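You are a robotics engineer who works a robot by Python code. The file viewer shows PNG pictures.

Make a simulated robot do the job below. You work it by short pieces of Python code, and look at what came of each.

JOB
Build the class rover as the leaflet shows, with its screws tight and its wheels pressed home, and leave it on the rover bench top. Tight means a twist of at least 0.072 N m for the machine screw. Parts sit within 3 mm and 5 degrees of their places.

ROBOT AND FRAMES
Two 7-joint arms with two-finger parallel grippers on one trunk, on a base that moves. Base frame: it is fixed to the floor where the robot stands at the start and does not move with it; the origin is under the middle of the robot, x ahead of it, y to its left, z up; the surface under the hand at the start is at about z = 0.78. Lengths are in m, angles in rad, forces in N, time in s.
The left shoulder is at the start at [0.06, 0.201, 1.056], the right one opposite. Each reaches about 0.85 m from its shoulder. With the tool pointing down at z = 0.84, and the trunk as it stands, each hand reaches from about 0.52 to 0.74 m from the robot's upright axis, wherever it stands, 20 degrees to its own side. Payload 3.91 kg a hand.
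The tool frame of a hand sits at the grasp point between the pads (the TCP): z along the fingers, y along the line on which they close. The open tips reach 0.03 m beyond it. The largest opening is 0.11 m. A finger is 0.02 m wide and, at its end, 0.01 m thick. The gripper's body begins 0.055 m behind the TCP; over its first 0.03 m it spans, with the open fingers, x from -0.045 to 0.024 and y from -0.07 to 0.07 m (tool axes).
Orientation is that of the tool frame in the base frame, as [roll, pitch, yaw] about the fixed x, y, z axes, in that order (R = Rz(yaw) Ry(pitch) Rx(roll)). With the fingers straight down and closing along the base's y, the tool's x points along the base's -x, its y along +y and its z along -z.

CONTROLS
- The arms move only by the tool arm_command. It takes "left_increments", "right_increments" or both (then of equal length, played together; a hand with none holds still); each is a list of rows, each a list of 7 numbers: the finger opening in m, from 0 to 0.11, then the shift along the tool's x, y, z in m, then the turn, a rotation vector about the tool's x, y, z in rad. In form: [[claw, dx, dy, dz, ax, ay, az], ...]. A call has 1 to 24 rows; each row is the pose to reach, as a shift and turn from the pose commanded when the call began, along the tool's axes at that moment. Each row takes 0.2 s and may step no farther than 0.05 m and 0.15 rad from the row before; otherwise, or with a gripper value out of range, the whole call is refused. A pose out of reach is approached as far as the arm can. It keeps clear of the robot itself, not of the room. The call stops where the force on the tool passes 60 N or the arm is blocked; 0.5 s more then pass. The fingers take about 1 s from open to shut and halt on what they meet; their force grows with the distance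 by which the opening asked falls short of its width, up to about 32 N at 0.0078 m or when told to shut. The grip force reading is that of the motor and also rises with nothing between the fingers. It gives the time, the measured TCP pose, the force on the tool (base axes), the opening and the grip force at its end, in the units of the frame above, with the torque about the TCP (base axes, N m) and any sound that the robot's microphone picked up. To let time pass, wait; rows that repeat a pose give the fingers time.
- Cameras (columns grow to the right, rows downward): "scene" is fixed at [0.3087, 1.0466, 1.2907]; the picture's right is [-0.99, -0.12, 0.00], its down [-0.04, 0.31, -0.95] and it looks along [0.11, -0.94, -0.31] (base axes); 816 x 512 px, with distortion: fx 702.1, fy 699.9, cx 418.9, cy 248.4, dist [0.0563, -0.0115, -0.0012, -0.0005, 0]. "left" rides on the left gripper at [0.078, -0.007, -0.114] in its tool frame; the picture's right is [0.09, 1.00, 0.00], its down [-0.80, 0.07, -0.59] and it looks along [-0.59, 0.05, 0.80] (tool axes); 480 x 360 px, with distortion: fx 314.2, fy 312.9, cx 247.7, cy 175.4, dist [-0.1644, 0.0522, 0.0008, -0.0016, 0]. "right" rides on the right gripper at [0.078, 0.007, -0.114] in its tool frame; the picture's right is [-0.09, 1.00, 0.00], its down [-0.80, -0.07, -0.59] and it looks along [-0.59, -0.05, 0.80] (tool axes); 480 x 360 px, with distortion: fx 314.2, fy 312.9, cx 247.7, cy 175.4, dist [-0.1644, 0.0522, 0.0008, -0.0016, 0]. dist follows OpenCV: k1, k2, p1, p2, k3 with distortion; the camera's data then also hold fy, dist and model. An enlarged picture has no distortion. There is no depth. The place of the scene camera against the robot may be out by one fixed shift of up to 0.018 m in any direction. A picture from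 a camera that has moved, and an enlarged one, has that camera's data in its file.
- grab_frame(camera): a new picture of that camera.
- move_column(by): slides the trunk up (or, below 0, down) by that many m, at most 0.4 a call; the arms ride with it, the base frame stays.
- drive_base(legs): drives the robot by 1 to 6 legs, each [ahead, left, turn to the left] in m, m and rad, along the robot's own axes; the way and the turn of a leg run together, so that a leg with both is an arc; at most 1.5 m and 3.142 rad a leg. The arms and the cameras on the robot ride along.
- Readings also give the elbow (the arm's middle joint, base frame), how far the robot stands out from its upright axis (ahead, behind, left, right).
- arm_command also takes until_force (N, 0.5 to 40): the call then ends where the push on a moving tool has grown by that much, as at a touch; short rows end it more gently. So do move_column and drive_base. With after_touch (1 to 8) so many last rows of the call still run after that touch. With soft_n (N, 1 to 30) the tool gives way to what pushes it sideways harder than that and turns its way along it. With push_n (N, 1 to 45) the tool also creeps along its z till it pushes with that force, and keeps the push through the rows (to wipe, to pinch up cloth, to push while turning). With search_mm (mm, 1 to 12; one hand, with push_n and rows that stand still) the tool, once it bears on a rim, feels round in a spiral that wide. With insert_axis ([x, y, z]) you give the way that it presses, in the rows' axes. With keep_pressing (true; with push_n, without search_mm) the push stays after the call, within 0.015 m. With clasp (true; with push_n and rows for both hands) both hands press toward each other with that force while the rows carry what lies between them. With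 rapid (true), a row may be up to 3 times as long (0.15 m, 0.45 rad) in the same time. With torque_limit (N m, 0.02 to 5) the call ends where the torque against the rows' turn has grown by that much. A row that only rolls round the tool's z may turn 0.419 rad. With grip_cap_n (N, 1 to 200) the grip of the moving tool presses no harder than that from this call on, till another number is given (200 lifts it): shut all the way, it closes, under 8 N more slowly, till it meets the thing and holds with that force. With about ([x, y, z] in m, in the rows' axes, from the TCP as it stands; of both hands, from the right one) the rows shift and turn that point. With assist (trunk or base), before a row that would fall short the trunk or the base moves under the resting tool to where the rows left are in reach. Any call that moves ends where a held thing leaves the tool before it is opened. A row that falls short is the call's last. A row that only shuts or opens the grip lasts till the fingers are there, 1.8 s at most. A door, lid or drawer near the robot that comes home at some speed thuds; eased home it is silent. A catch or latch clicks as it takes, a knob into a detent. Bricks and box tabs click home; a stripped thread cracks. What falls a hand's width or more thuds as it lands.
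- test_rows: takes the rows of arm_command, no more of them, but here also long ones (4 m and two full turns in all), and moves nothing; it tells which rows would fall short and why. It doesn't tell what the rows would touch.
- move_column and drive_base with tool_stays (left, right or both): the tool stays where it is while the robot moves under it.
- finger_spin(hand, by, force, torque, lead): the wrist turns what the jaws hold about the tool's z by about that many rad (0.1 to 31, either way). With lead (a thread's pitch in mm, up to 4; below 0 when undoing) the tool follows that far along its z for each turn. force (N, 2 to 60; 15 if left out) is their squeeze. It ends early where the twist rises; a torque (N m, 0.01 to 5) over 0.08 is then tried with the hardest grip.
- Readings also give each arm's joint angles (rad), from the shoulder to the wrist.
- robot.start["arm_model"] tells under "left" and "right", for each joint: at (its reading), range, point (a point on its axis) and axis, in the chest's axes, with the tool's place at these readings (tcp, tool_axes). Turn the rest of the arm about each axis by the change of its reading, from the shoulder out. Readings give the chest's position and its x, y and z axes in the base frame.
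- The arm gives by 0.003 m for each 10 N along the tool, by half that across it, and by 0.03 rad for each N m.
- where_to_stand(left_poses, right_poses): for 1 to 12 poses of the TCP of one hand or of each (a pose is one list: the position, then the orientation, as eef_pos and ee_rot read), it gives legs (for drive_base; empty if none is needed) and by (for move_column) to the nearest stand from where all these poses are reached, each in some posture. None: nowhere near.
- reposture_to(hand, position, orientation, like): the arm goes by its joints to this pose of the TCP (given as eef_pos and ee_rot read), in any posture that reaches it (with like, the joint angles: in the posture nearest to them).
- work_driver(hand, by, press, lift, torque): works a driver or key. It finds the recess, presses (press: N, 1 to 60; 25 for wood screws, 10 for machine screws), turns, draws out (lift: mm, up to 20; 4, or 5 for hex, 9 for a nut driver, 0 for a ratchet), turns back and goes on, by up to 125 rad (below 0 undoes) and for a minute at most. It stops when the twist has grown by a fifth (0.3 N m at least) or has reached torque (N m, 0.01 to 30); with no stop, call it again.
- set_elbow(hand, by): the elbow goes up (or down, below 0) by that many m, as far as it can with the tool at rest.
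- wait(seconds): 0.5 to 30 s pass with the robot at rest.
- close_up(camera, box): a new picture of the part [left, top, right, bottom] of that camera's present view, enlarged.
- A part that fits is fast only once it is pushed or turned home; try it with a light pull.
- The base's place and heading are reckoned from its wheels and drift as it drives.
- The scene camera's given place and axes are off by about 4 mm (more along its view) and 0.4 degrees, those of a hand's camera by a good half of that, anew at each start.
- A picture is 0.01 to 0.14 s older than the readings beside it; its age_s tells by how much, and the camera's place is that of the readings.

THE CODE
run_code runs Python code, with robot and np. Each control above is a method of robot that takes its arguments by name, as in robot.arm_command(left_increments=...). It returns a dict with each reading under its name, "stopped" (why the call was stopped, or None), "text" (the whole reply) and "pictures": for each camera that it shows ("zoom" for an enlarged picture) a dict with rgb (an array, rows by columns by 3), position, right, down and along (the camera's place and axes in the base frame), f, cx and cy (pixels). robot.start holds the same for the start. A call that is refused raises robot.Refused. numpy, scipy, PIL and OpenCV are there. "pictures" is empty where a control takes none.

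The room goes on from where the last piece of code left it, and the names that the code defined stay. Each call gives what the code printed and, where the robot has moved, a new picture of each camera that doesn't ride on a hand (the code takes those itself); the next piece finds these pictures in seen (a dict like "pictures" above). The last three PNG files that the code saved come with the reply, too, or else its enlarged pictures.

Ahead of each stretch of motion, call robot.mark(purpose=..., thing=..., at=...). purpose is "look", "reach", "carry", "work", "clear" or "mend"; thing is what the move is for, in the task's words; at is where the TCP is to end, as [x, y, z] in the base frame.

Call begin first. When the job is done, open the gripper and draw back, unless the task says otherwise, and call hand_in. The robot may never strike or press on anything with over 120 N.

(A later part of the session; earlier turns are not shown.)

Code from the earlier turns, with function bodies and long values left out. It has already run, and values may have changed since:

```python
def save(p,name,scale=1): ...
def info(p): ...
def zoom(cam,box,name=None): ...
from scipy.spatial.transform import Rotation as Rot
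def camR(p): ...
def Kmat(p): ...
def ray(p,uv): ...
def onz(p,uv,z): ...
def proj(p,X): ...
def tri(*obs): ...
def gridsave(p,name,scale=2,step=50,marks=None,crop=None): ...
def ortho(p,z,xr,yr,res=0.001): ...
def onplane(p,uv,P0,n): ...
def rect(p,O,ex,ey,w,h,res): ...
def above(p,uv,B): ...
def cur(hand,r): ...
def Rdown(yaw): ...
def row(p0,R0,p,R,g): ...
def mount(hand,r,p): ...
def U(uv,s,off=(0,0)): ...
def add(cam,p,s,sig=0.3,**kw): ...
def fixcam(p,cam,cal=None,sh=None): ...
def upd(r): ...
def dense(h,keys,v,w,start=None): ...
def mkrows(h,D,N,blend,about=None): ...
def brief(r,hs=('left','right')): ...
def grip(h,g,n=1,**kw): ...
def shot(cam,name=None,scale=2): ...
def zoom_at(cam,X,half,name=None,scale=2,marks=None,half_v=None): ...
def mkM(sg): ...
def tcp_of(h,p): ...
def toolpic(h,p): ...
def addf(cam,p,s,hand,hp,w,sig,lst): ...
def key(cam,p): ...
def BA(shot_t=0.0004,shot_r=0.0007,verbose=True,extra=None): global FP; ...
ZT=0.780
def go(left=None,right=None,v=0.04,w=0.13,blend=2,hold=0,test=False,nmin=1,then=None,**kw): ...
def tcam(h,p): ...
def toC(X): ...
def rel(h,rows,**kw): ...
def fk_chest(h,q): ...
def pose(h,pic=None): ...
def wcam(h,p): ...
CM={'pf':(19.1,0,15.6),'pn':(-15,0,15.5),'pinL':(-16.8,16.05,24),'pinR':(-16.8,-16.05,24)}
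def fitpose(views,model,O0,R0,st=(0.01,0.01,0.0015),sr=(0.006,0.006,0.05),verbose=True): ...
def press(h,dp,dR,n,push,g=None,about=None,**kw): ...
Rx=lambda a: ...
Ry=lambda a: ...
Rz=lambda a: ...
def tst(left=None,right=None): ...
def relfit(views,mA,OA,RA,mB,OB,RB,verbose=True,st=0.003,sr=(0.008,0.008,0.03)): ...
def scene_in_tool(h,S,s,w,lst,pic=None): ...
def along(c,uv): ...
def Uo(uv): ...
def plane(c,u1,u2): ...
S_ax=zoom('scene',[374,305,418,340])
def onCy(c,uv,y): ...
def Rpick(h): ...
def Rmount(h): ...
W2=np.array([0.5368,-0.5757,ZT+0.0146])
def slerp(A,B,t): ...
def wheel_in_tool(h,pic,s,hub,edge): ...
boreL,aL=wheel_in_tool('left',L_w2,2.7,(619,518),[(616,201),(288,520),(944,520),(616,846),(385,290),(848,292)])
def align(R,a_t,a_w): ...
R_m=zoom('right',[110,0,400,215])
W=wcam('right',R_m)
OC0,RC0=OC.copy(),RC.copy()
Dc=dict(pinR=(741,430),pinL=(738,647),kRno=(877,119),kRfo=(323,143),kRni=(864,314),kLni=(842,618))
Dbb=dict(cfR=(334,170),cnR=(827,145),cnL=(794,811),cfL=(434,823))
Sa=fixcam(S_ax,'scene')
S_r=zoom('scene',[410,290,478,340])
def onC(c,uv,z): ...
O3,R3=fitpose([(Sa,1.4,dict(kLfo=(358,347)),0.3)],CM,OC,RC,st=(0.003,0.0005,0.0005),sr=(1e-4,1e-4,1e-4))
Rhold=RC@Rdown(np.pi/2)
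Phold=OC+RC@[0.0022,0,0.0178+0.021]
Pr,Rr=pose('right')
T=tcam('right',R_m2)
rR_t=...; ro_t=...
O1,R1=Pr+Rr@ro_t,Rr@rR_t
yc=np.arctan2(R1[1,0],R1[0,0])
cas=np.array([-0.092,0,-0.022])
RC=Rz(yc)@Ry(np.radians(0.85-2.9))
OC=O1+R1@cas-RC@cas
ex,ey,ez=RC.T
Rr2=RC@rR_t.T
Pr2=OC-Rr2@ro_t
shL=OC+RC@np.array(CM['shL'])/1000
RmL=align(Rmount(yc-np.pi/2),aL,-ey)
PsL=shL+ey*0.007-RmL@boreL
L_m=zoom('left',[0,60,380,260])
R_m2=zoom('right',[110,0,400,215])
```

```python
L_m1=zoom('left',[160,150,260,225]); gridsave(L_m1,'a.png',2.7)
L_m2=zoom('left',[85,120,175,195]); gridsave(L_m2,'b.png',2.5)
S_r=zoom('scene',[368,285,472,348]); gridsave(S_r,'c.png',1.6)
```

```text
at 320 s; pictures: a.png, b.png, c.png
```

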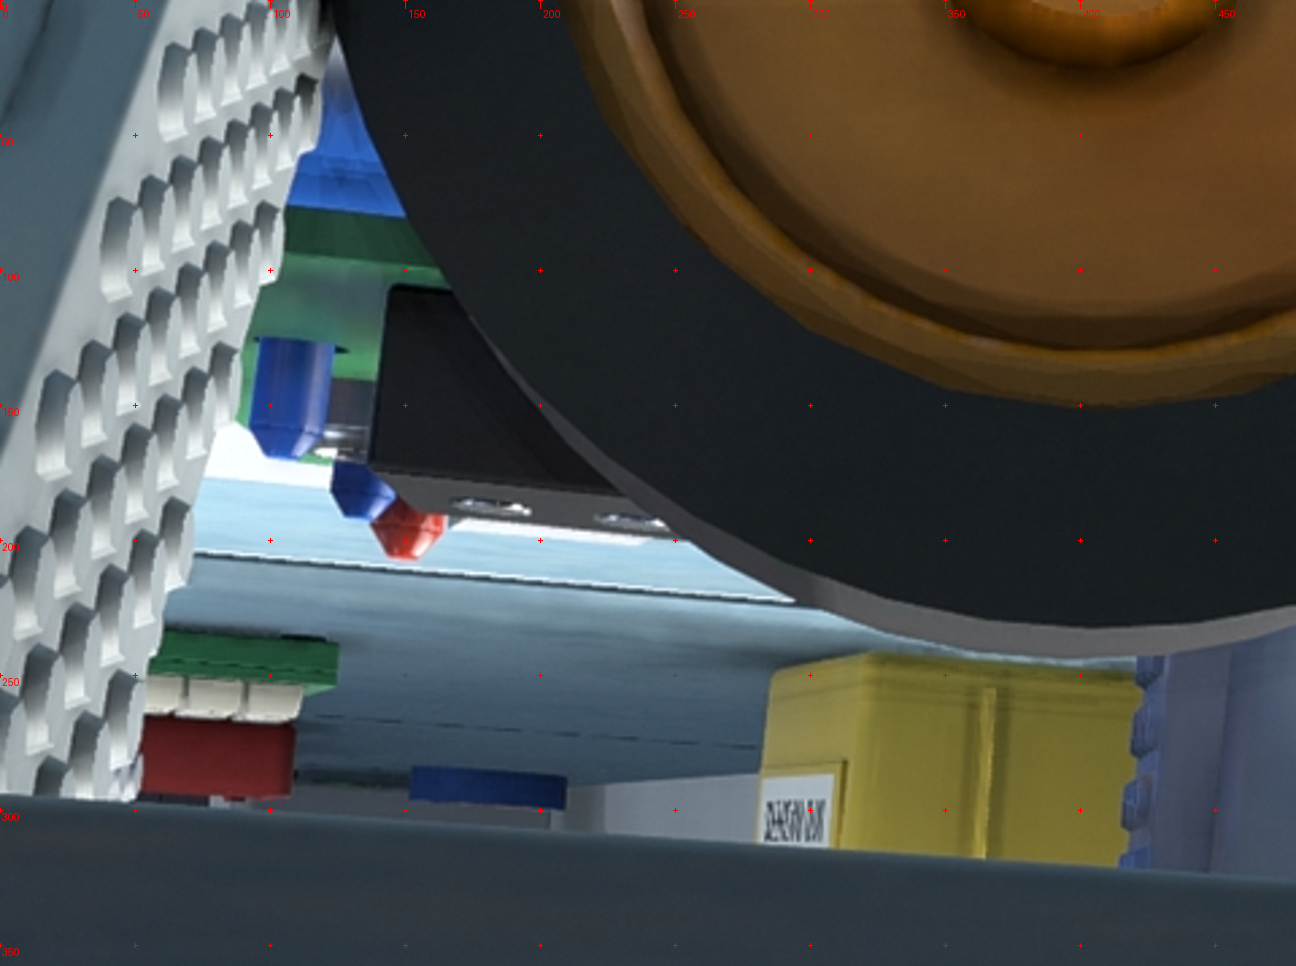

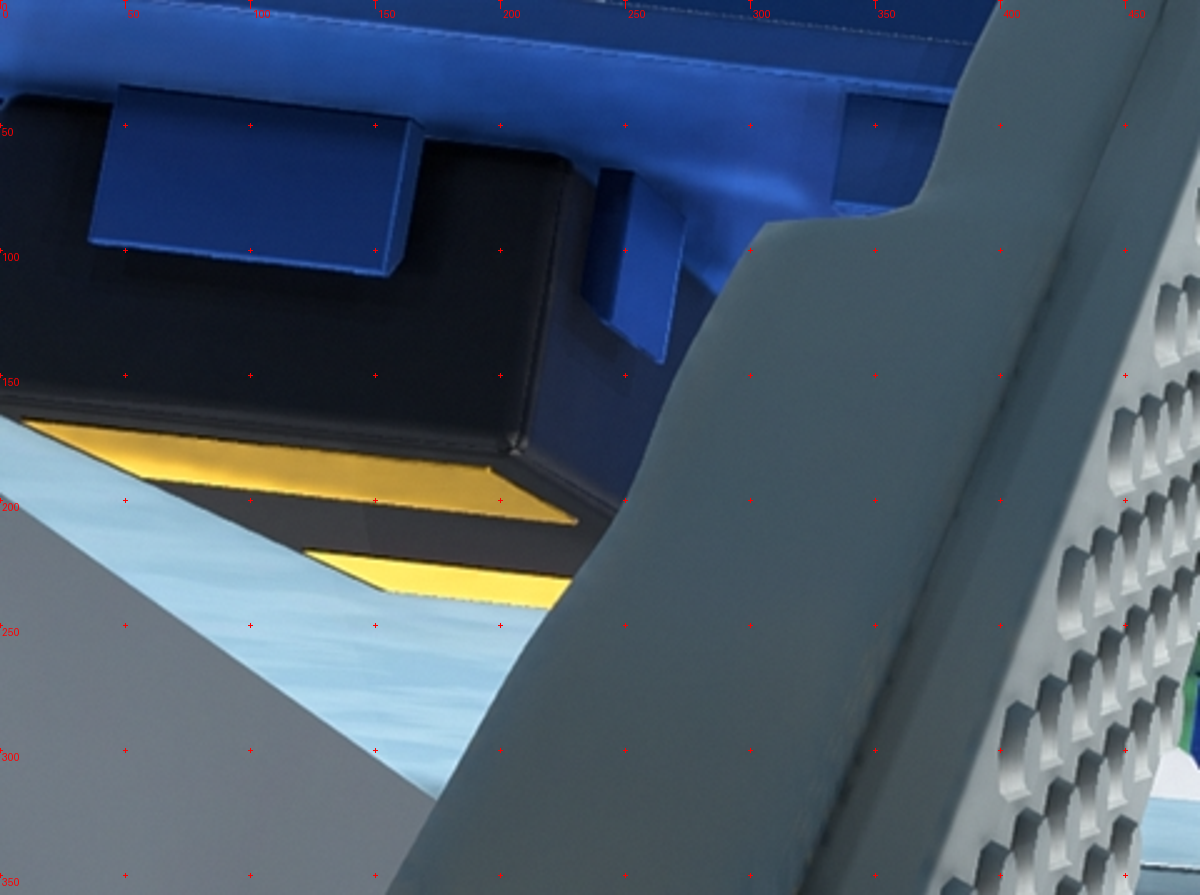

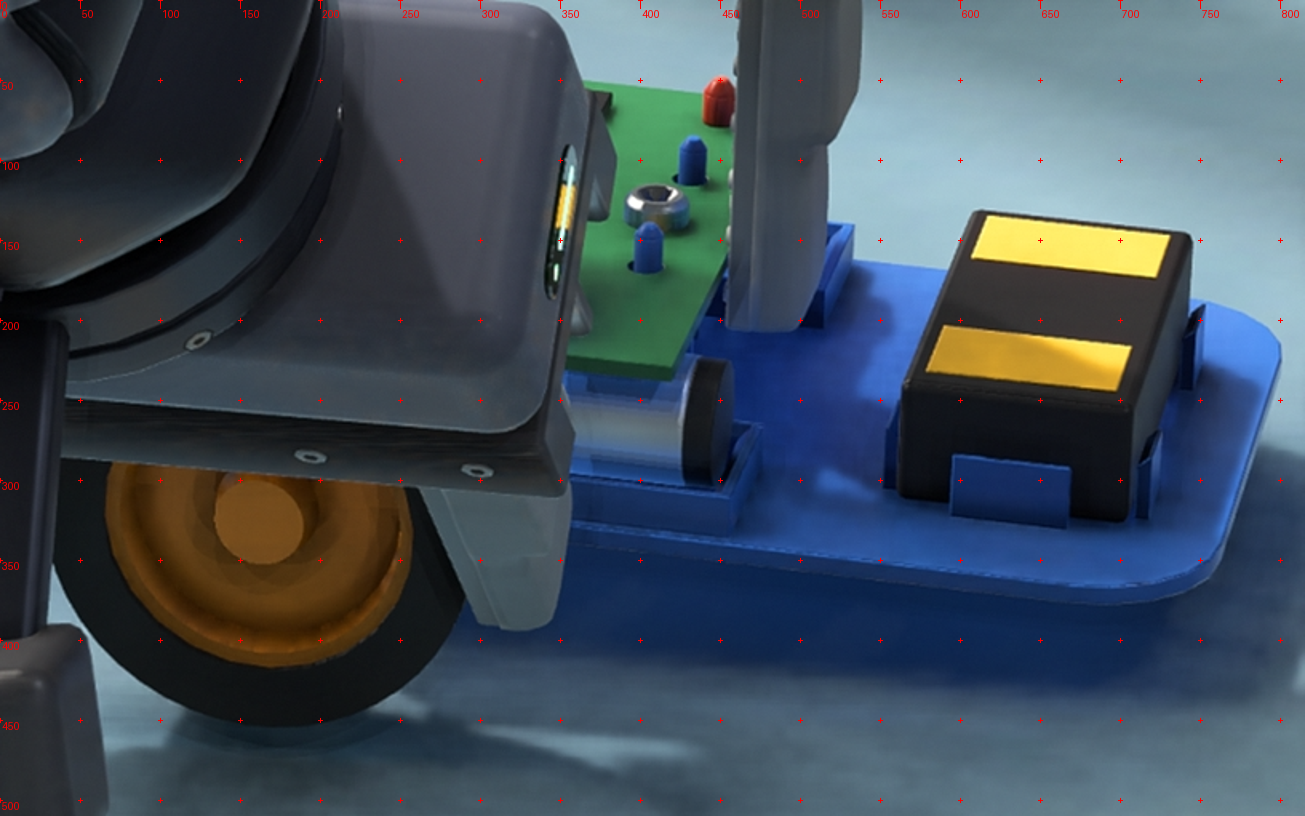

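```python
Pl,Rl=pose('left'); Pr,Rr=pose('right'); O1,R1=Pr+Rr@ro_t,Rr@rR_t
def rep(nm,O,R,P,Rh,bore,a,sh):
    b=R.T@(P+Rh@bore-O)*1000; print(nm,'bore-shaft',np.round(b-CM[sh],2),'axis',np.round(R.T@Rh@a,4)); return b-CM[sh]
d1=rep('arms',O1,R1,Pl,Rl,boreL,aL,'shL')
W1_=wcam('left',L_m1); W2_=wcam('left',L_m2)
O2,R2=fitpose([(W1_,2.7,dict(pinL=(281,456),pinR=(358,517)),0.15),(W2_,2.5,dict(tL1=(388,275),tL2=(89,241),y7=(490,467),y8=(578,523),y6=(20,420),y3=(303,550),y2=(386,591),kLno=(833,205)),0.3)],CM,O1,R1,st=(0.002,0.001,0.002),sr=(0.004,0.004,0.004))
d2=rep('left cam',O2,R2,Pl,Rl,boreL,aL,'shL')
Sr=fixcam(S_r,'scene')
O3,R3=fitpose([(Sr,1.6,dict(pinL=(649,224),pinR=(693,137),cnL=(673,366),kLni=(762,426),kLno=(738,496),kRno=(854,225),y7=(925,371),y6=(1119,390),y5=(1131,346),y8=(944,325),y1=(984,216),y2=(1170,236),tL1=(952,455),tL2=(1070,467)),0.3)],CM,O1,R1,st=(0.003,0.0005,0.003),sr=(0.003,0.003,0.004))
for yy in(0.060+0.017+d2[1]/1000,):
    X=onplane(Sr,U((258,522),1.6),O3+R3@[0,yy,0],R3[:,1]); hubC=(X-O3)@R3*1000; print('scene hub',hubC, 'bore',hubC+17*(R2.T@Rl@aL)-CM['shL'])
T=tcam('left',L_m); print('hub in hand now',onplane(T,U((853,424),2.7),boreL-aL*0.017,aL)*1000+aL*17,boreL*1000)
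```

```text
arms bore-shaft [ 0.75  6.91 -0.28] axis [ 0.0046 -1.      0.0064]
shift [-0.5 -1.6  0.4] turn [-0.58  0.19  0.2 ] res {'pinL': 0.09, 'pinR': 0.12, 'tL1': 0.26, 'tL2': 0.29, 'y7': 0.15, 'y8': 0.14, 'y6': 0.1, 'y3': 0.62, 'y2': 0.6, 'kLno': 0.29}
left cam bore-shaft [1.33 8.44 0.05] axis [ 0.0008 -1.     -0.0038]
shift [ 1.4 -0.   0.1] turn [-0.3   0.16  0.3 ] res {'pinL': 0.22, 'pinR': 0.33, 'cnL': 0.1, 'kLni': 0.61, 'kLno': 0.98, 'kRno': 0.31, 'y7': 0.27, 'y6': 0.33, 'y5': 0.3, 'y8': 0.14, 'y1': 0.79, 'y2': 0.59, 'tL1': 0.42, 'tL2': 0.19}
scene hub [21.2414 85.4428  5.5093] bore [0.8551 8.4429 0.245 ]
hub in hand now [-9.877   0.0189 32.33  ] [-9.9143  0.1149 32.2924]
at 320 s; pictures: none, as the robot has not moved
```

```python
ex,ey,ez=R2.T; P0,R0_=pose('left'); sh=-0.00095*ex
robot.mark(purpose='work',thing='wheel, onto the left shaft',at=(P0+sh-ey*0.017).tolist())
r=go(left=[(P0+sh-ey*0.004,R0_,None,0.002),(P0+sh-ey*0.016,None,None,0.0015)],blend=1,until_force=8); brief(r,('right',))
Pl,Rl=pose('left'); Pr,Rr=pose('right'); rep('arms',Pr+Rr@ro_t,Rr@rR_t,Pl,Rl,boreL,aL,'shL')
R_m3=zoom('right',[110,0,400,215]); gridsave(R_m3,'b.png',2)
L_m=zoom('left',[85,75,325,225]); gridsave(L_m,'a.png',2.7)
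```

```text
t 322.8 stopped: None
  left [ 0.4812 -0.0199  0.8284] [179.79  45.15  85.31] F [-0.2, 2.9, -1.2] M [0.05, 0.02, -0.07] w 0.0571 gf 31.5 q [0.368, 1.18, 0.677, 1.637, -0.372, 0.532, -1.354]
  >> left joints allow a turn about the tool's z of: [2.094, -5.411]
  pose left [ 0.4815 -0.0203  0.8286] err [0.1 0.2 0.4] [ 0.21 -0.01 -0.08]
t 322.8 stopped: None
  right [ 0.4557 -0.098   0.8441] [-177.79   -0.69  -94.6 ] F [-0.5, -1.8, -1.3] M [-0.04, -0.05, -0.03] w 0.0571 gf 32.3 q [-0.136, 0.822, 0.143, 1.82, -0.768, 0.707, -0.62]
  >> left joints allow a turn about the tool's z of: [2.094, -5.411]
arms bore-shaft [-0.37 -9.15 -0.26] axis [ 0.0055 -1.      0.0017]
at 323 s; pictures: scene, b.png, a.png
```

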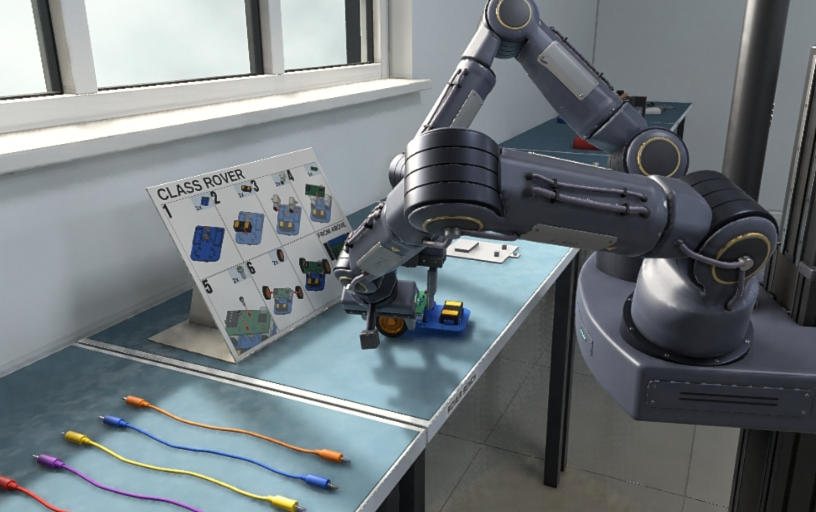

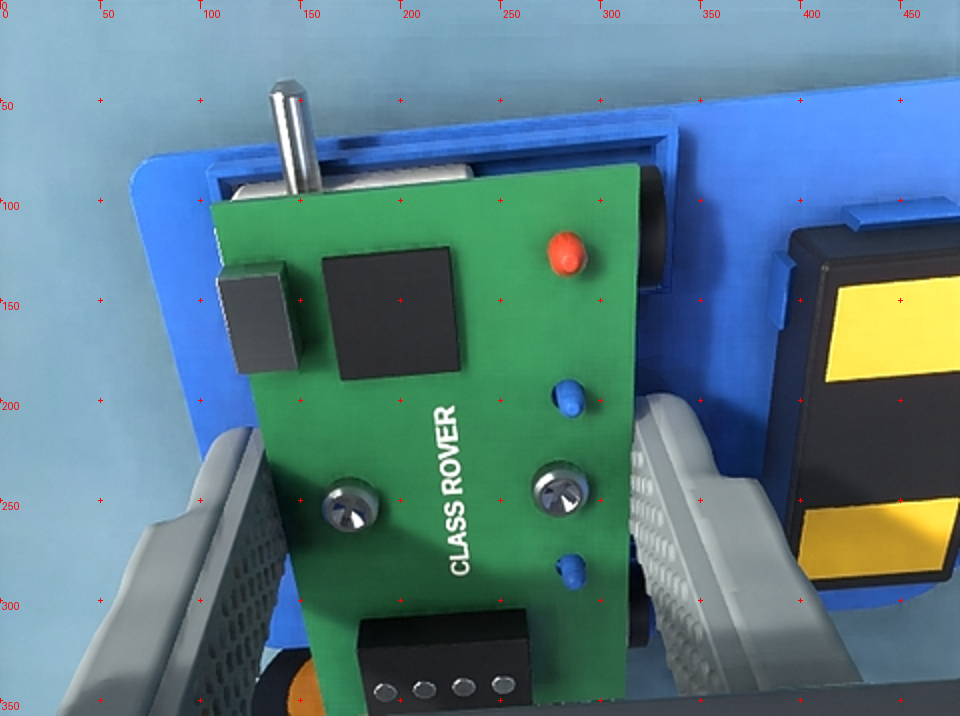

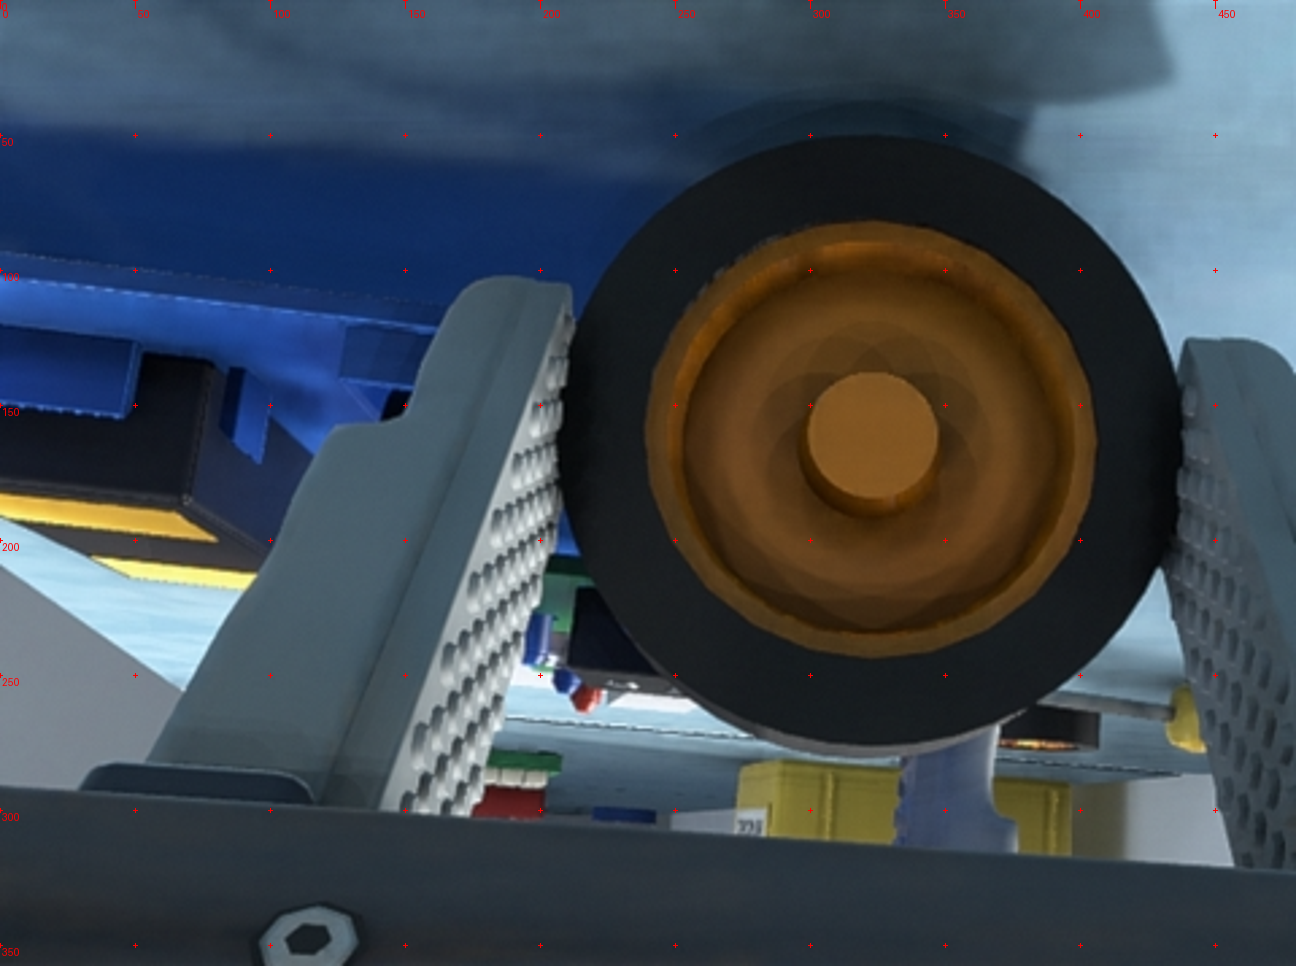

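```python
r=rel('left',[[0,0,0,0,0,0,0]]*10,push_n=18,insert_axis=[float(x) for x in aL]); brief(r,('right',)); print(r['left_mean force'],r['right_mean force'])
Pl,Rl=pose('left'); Pr,Rr=pose('right'); rep('arms',Pr+Rr@ro_t,Rr@rR_t,Pl,Rl,boreL,aL,'shL')
R_m3=zoom('right',[110,0,400,215]); gridsave(R_m3,'b.png',2)
L_m=zoom('left',[85,75,325,225]); gridsave(L_m,'a.png',2.7)
```

```text
t 325.0 stopped: None
  left [ 0.4825 -0.027   0.8278] [-179.97   44.52   85.37] F [1.6, 16.9, -2.7] M [0.15, -0.02, -0.22] w 0.0571 gf 32.0 q [0.337, 1.183, 0.665, 1.628, -0.374, 0.529, -1.335]
  >> left joints allow a turn about the tool's z of: [2.094, -5.411] | heard: snap
t 325.0 stopped: None
  right [ 0.4552 -0.1063  0.8445] [-177.73   -1.26  -94.77] F [-2.2, -16.8, 0.6] M [-0.25, -0.02, -0.1] w 0.0571 gf 32.4 q [-0.134, 0.819, 0.136, 1.822, -0.771, 0.714, -0.62]
  >> left joints allow a turn about the tool's z of: [2.094, -5.411] | heard: snap
[1.0, 12.3, -2.05] [-0.81, -12.05, -0.35]
arms bore-shaft [-0.17 -8.61 -0.55] axis [ 0.0049 -0.9998 -0.0212]
at 325 s; pictures: scene, b.png, a.png
```

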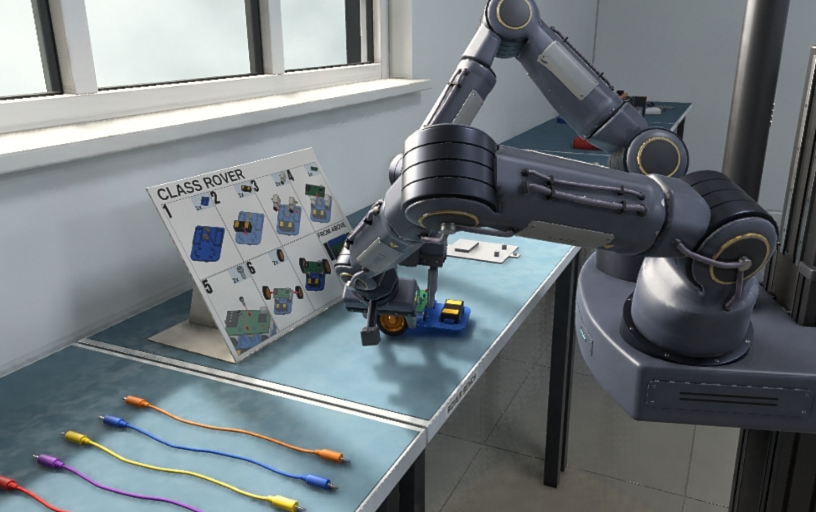

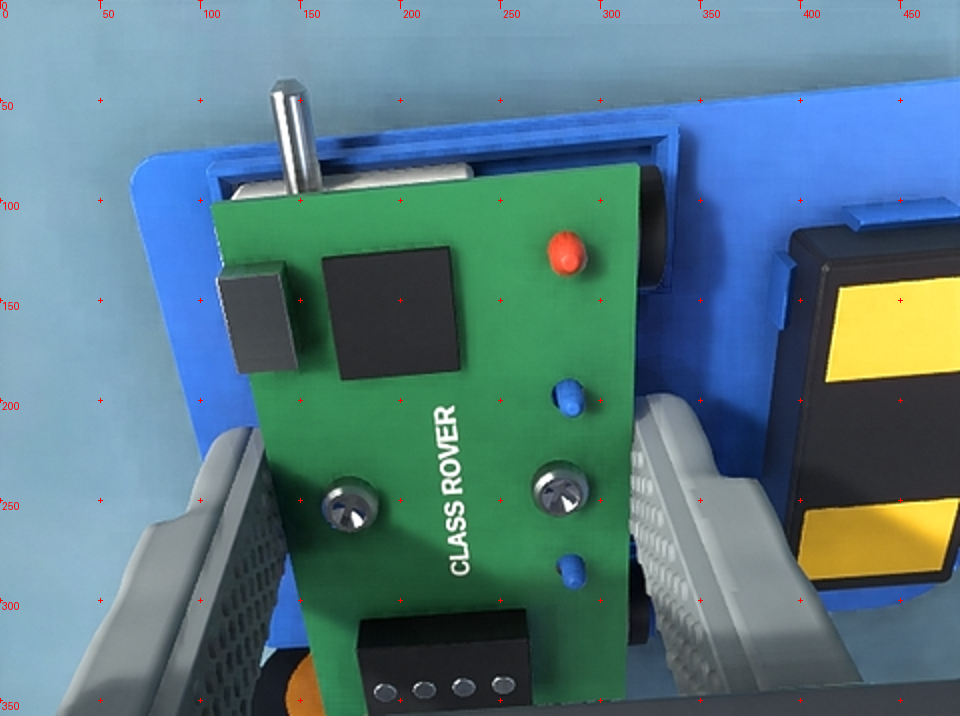

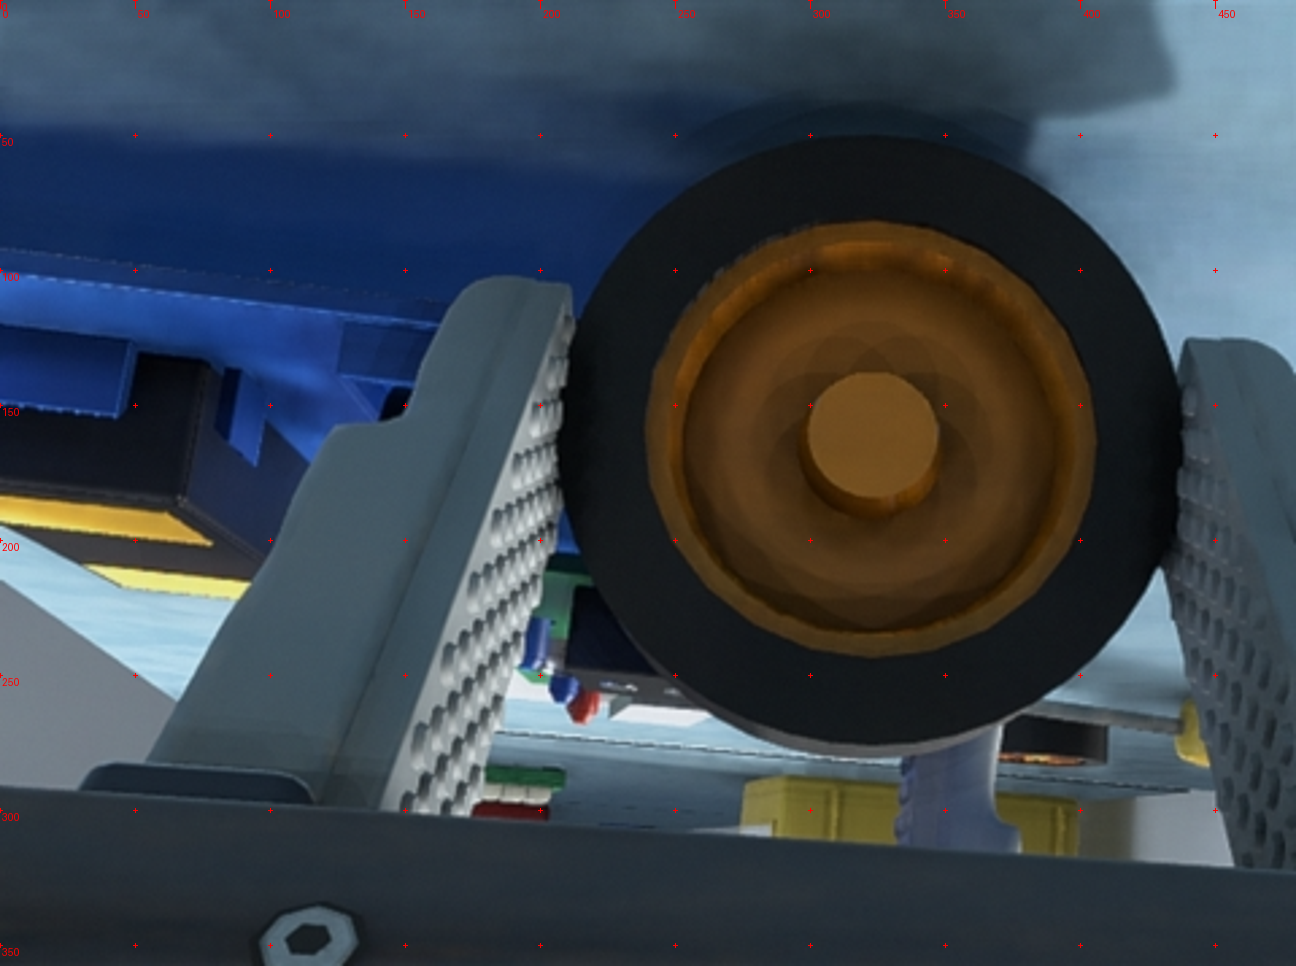

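```python
from PIL import Image
for c in ('scene','left','right'):
    p=robot.grab_frame(camera=c)['pictures'][c]
    im=Image.fromarray(p['rgb']); 
    if c!='scene': im=im.resize((960,720),Image.LANCZOS)
    im.save(f'v_{c}.png')
```

```text
at 325 s; pictures: v_scene.png, v_left.png, v_right.png
```

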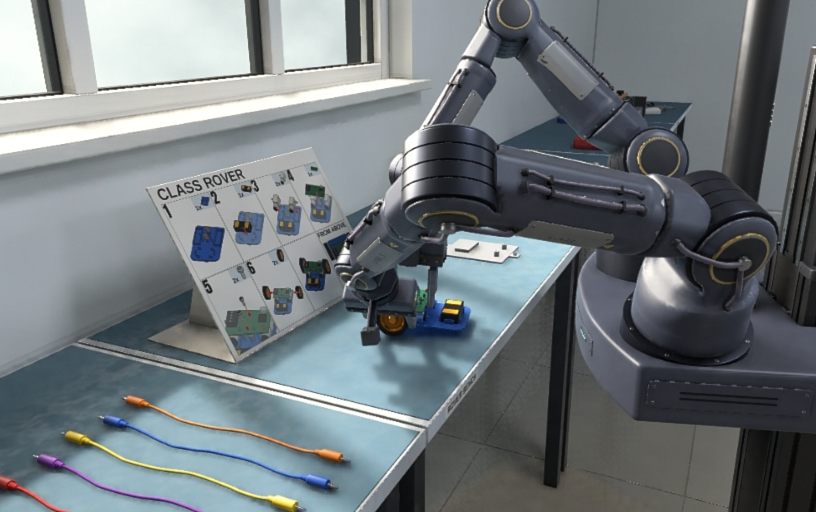

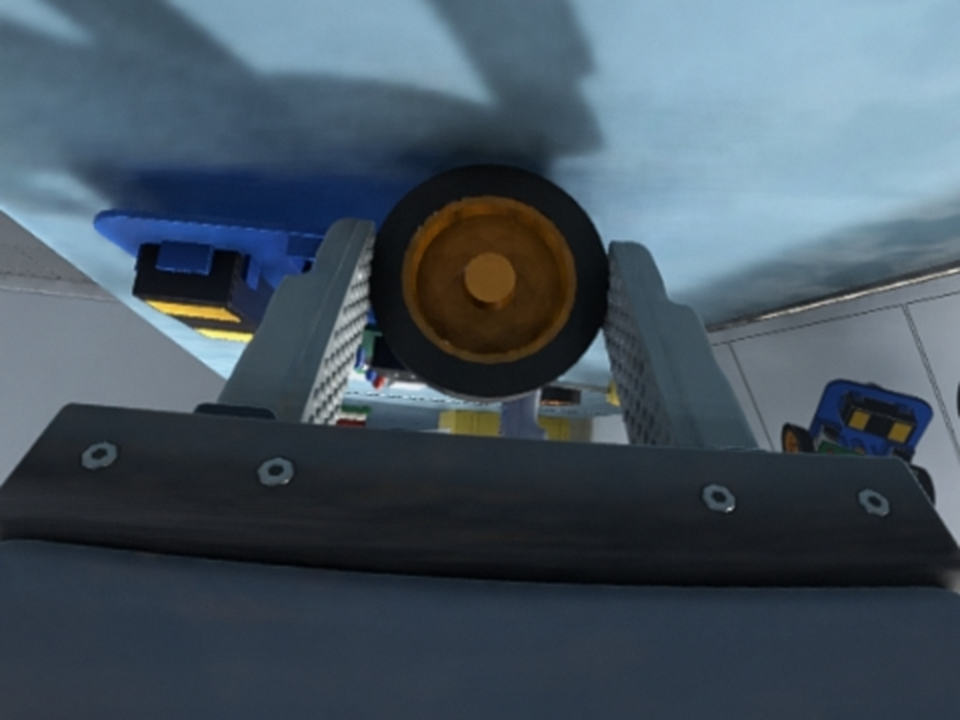

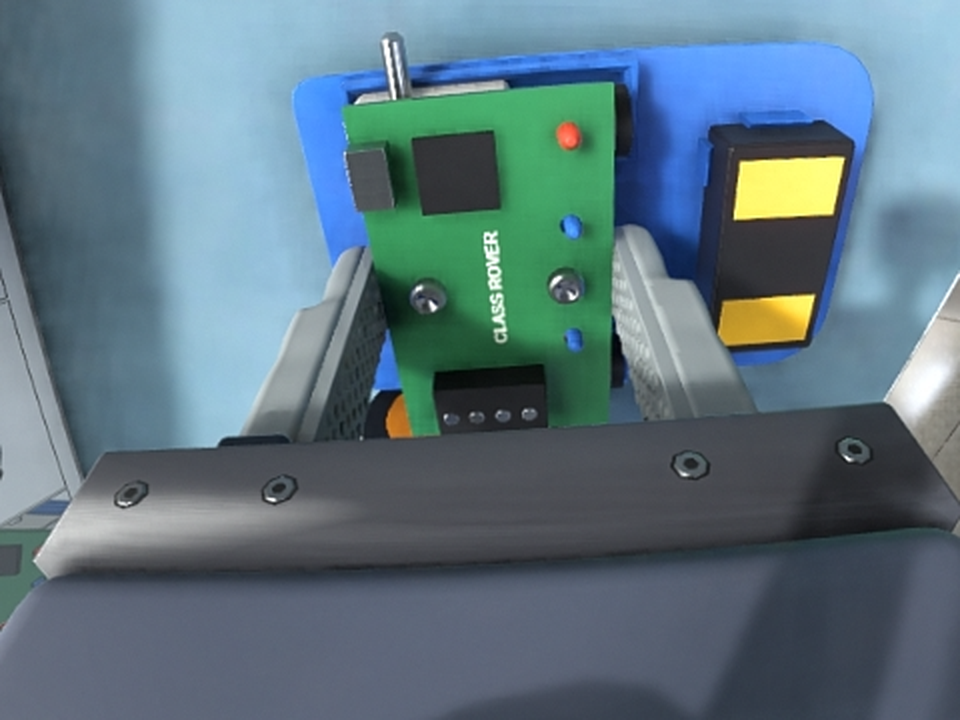

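```python
Pl,Rl=pose('left'); Pr,Rr=pose('right')
print('before',Pl,Pr)
robot.mark(purpose='work',thing='left wheel: light pull check',at=list(Pl-Rl@aL*0.006))
rows=[[0]+list(-aL*d)+[0,0,0] for d in (0.0015,0.0035,0.0055,0.007,0.008,0.008,0.008)]
r=rel('left',rows)
brief(r,('right',))
Pl,Rl=pose('left'); Pr,Rr=pose('right')
O_=Pr+Rr@ro_t; R_=Rr@rR_t
rep('after',O_,R_,Pl,Rl,boreL,aL,'shL'); print(Pl,Pr)
```

```text
before [ 0.4816 -0.0279  0.8279] [ 0.4557 -0.1058  0.8446]
t 326.5 stopped: None
  left [ 0.4816 -0.0234  0.8279] [179.85  44.69  85.26] F [0.1, 9.0, -1.5] M [0.11, -0.03, -0.13] w 0.0571 gf 31.8 q [0.351, 1.182, 0.67, 1.63, -0.374, 0.534, -1.344]
  >> left joints allow a turn about the tool's z of: [2.094, -5.411]
t 326.5 stopped: None
  right [ 0.4561 -0.1018  0.8441] [-177.73   -0.86  -94.6 ] F [-0.1, -8.5, 0.1] M [-0.1, -0.04, -0.08] w 0.0571 gf 31.9 q [-0.136, 0.82, 0.14, 1.82, -0.77, 0.71, -0.62]
  >> left joints allow a turn about the tool's z of: [2.094, -5.411]
after bore-shaft [-0.89 -8.63 -0.5 ] axis [ 0.0023 -0.9999 -0.0109]
[ 0.4816 -0.024   0.828 ] [ 0.4567 -0.1023  0.8443]
at 327 s; pictures: scene
```

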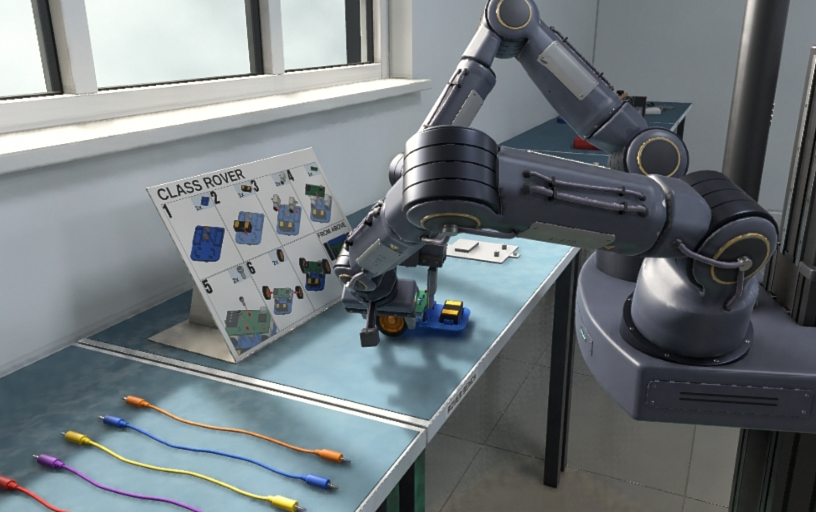

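```python
rows=[[0]+list(-aL*d)+[0,0,0] for d in (0.003,0.006,0.009,0.0115,0.0125,0.0125,0.0125)]
r=rel('left',rows)
brief(r,('right',)); print(r.get('left_mean force'),r.get('right_mean force'))
Pl,Rl=pose('left'); Pr,Rr=pose('right')
O_=Pr+Rr@ro_t; R_=Rr@rR_t
rep('after',O_,R_,Pl,Rl,boreL,aL,'shL'); print(Pl,Pr)
```

```text
t 328.0 stopped: None
  left [ 0.4811 -0.0157  0.8296] [179.74  44.98  85.37] F [-0.2, -5.2, -2.1] M [0.09, -0.06, 0.05] w 0.0571 gf 32.1 q [0.374, 1.175, 0.677, 1.641, -0.372, 0.536, -1.356]
  >> left joints allow a turn about the tool's z of: [2.094, -5.411]
t 328.0 stopped: None
  right [ 0.4567 -0.0967  0.8452] [-177.5    -0.23  -94.14] F [1.0, 5.5, -1.2] M [0.09, -0.05, 0.04] w 0.0571 gf 31.4 q [-0.138, 0.824, 0.148, 1.819, -0.764, 0.703, -0.623]
  >> left joints allow a turn about the tool's z of: [2.094, -5.411]
[0.34, -4.45, -1.33] [0.17, 5.08, -1.24]
after bore-shaft [-0.94 -7.81 -0.25] axis [-0.0007 -1.      0.0064]
[ 0.4811 -0.0168  0.8291] [ 0.4565 -0.0965  0.8447]
at 328 s; pictures: scene
```

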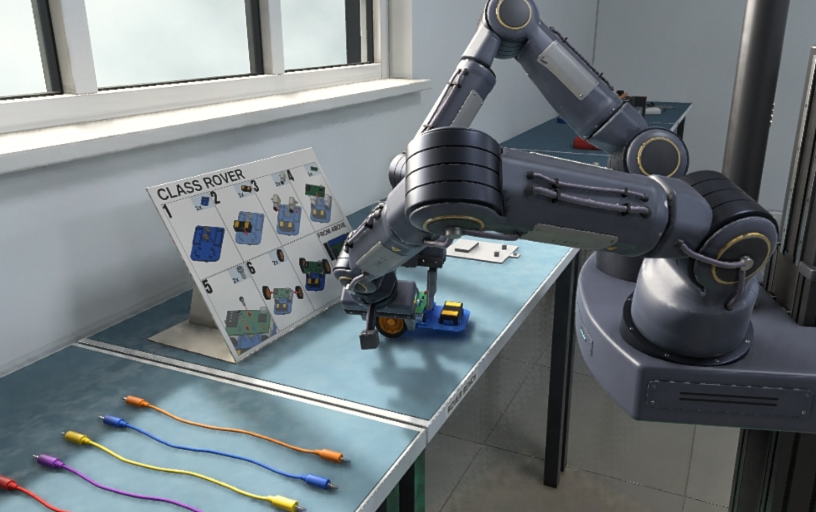

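```python
rows=[[0]+list(aL*d)+[0,0,0] for d in (0.002,0.004,0.0047,0.0047,0.0047)]
r=rel('left',rows)
brief(r,('right',)); print(r.get('left_mean force'),r.get('right_mean force'))
Pl,Rl=pose('left'); Pr,Rr=pose('right')
O_=Pr+Rr@ro_t; R_=Rr@rR_t
rep('after',O_,R_,Pl,Rl,boreL,aL,'shL'); print(Pl,Pr,O_,Rot.from_matrix(R_).as_euler('xyz',degrees=True))
print('shR',O_+R_@np.array(CM['shR'])/1000,'shL',O_+R_@np.array(CM['shL'])/1000)
pR0=robot.grab_frame(camera='right')['pictures']['right']; gridsave(pR0,'r0.png',2)
for h in (-45,-60,-75,-90):
    R=Rpick(np.radians(h)); P=np.array([W2[0],W2[1],ZT+0.0153])-R[:,2]*0.0215
    print(h,P,tst(right=[(Pr+[0,0,0.06],Rr,0.07),((0.47,-0.36,0.92),slerp(Rr,R,0.5),0.078),(P+[0,0,0.045],R,0.078),(P,R,0.078)]))
```

```text
t 329.1 stopped: None
  left [ 0.4812 -0.0178  0.8285] [179.74  44.98  85.37] F [0.5, -1.9, -1.9] M [0.07, -0.07, 0.03] w 0.0571 gf 32.2 q [0.367, 1.178, 0.675, 1.639, -0.372, 0.534, -1.353]
  >> left joints allow a turn about the tool's z of: [2.094, -5.411]
t 329.1 stopped: None
  right [ 0.4565 -0.0967  0.8448] [-177.67   -0.4   -94.14] F [-1.0, 1.2, -1.1] M [0.05, -0.06, 0.05] w 0.0571 gf 32.1 q [-0.136, 0.822, 0.147, 1.82, -0.766, 0.705, -0.623]
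  >> left joints allow a turn about the tool's z of: [2.094, -5.411]
[0.33, -1.7, -1.35] [-0.31, 1.33, -1.24]
after bore-shaft [-0.93 -8.92 -0.64] axis [-0.0005 -1.      0.0047]
[ 0.4807 -0.0191  0.8286] [ 0.4563 -0.0976  0.8448] [ 0.4555 -0.0983  0.8072] [ 0.1997 -2.3192 -4.3024]
shR [ 0.4709 -0.1597  0.8131] shL [ 0.4801 -0.04    0.8135]
-45 [ 0.5261 -0.5649  0.8105] every row is in reach
-60 [ 0.5292 -0.5625  0.8105] every row is in reach
-75 [ 0.5329 -0.561   0.8105] every row is in reach
-90 [ 0.5368 -0.5605  0.8105] every row is in reach
at 329 s; pictures: scene, r0.png
```

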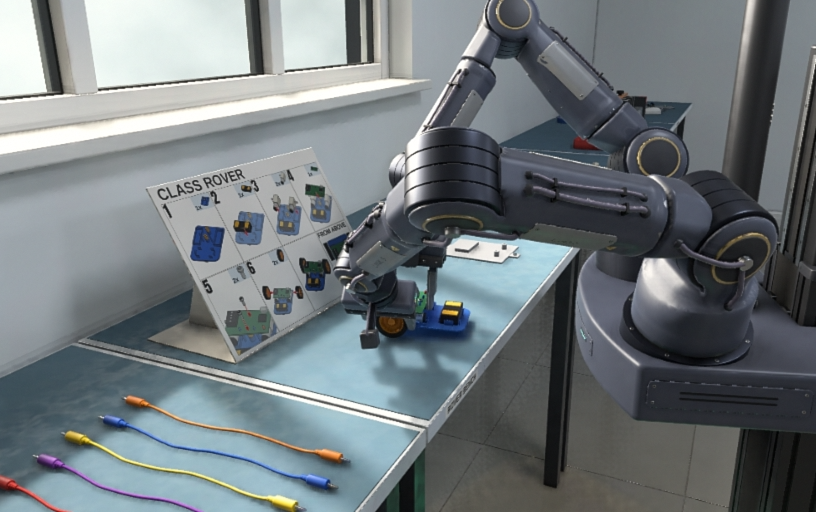

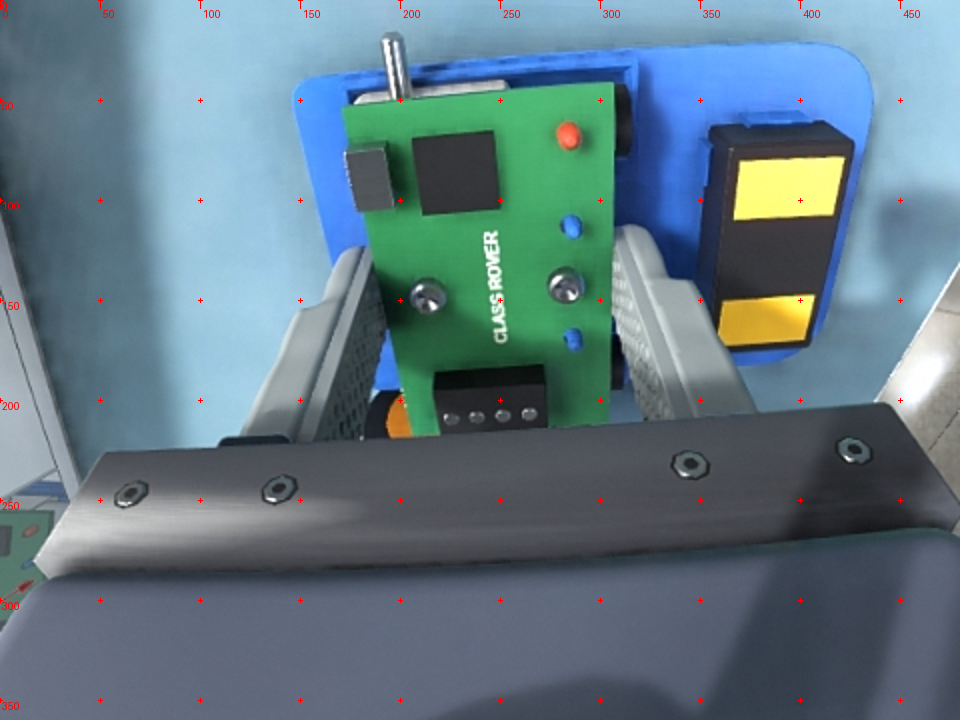

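```python
Pl0,Rl0=pose('left'); Pr0,Rr0=pose('right')
O0_=Pr0+Rr0@ro_t; R0_=Rr0@rR_t
lo_t=Rl0.T@(O0_-Pl0); lR_t=Rl0.T@R0_
pS0=robot.grab_frame(camera='scene')['pictures']['scene']
robot.mark(purpose='clear',thing='rover board',at=list(Pr0+[0,0,0.06]))
r=grip('right',0.070); brief(r,('left',))
pR1=robot.grab_frame(camera='right')['pictures']['right']; 
Pl,Rl=pose('left'); O1=Pl+Rl@lo_t; R1=Rl@lR_t
names=['pf','pn','pinL','pinR','cfR','cnR','y1','y2','y3','y4','y5','y6','y7','y8','shR','kRfo','kRno']
W=wcam('right',pR1)
gridsave(pR1,'r1.png',2,marks=proj(W,np.array([O1+R1@np.array(CM[k])/1000 for k in names])))
print(O1,Rot.from_matrix(R1).as_euler('xyz',degrees=True))
```

```text
t 329.9 stopped: None
  right [ 0.4565 -0.0969  0.8452] [-177.67   -0.4   -94.25] F [0.0, 0.5, 0.8] M [0.0, 0.01, 0.02] w 0.0702 gf 0.1 q [-0.134, 0.822, 0.147, 1.819, -0.766, 0.707, -0.625]
  >> right joints allow a turn about the tool's z of: [5.061, -2.618]
t 329.9 stopped: None
  left [ 0.4811 -0.0174  0.8283] [179.91  44.92  85.6 ] F [0.5, 0.3, -1.5] M [0.09, -0.04, 0.07] w 0.0571 gf 32.1 q [0.367, 1.176, 0.674, 1.639, -0.372, 0.534, -1.351]
  >> right joints allow a turn about the tool's z of: [5.061, -2.618]
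[ 0.4557 -0.0978  0.8071] [ 0.2728 -2.2242 -4.2073]
at 330 s; pictures: scene, r1.png
```

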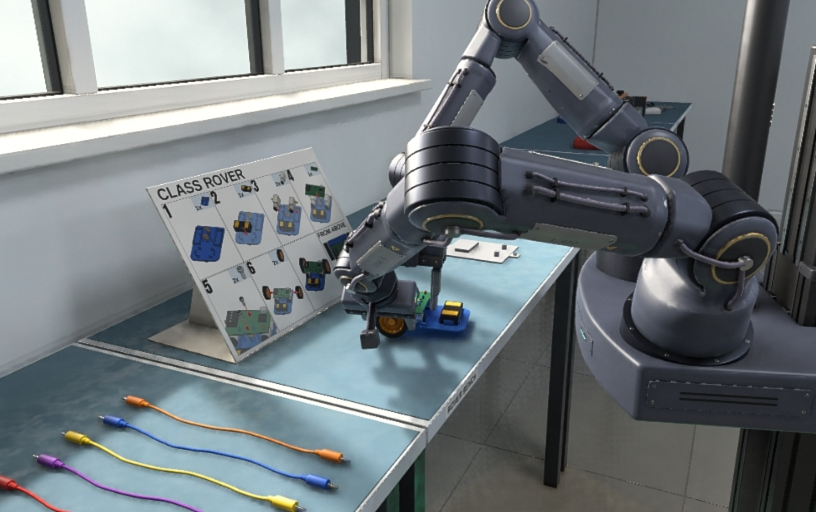

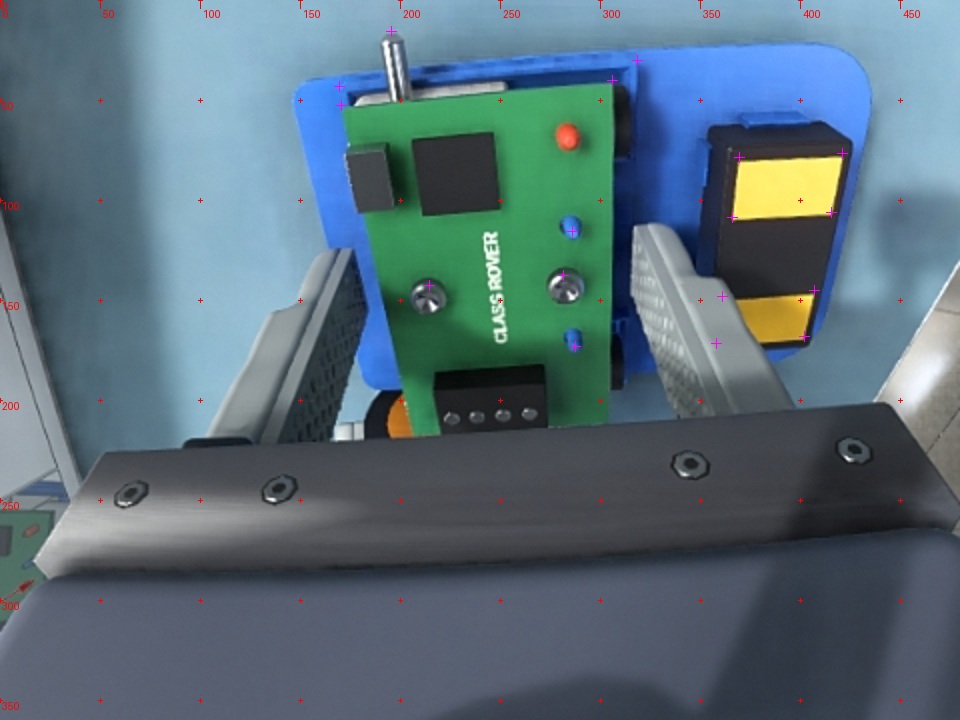

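```python
hR=np.radians(-60); RpR=Rpick(hR); PpR=np.array([W2[0],W2[1],ZT+0.0153])-RpR[:,2]*0.0215
Pr,Rr=pose('right')
robot.mark(purpose='reach',thing='second wheel',at=list(PpR))
r=go(right=[(Pr+[0,0,0.045],Rr,0.070,0.02),(Pr+[0,-0.06,0.07],slerp(Rr,RpR,0.08),0.072),((0.475,-0.38,0.915),slerp(Rr,RpR,0.6),0.078),(PpR+[-0.005,0.01,0.06],RpR,0.078),(PpR+[0,0,0.045],RpR,0.078,0.02)],v=0.042)
pw=robot.grab_frame(camera='right')['pictures']['right']; Ww=wcam('right',pw)
th=np.linspace(0,2*np.pi,12,endpoint=False)
gridsave(pw,'r2.png',2,marks=proj(Ww,np.array([[W2[0],W2[1],0.798]]+[[W2[0]+0.029*np.cos(t),W2[1]+0.029*np.sin(t),0.798] for t in th])))
```

```text
t 334.5 stopped: None
  right [ 0.5272 -0.565   0.8575] [-179.74  -44.98  -60.33] F [0.1, 0.1, -0.4] M [0.02, 0.01, 0.06] w 0.0774 gf 0.0 q [0.384, 0.775, -0.246, 1.566, -1.838, 0.447, -1.004]
  >> right joints allow a turn about the tool's z of: [5.061, -3.491]
  pose right [ 0.527  -0.5645  0.8569] err [-2.2 -1.9  1.4] [ 0.17 -0.06 -0.14]
at 334 s; pictures: scene, r2.png
```

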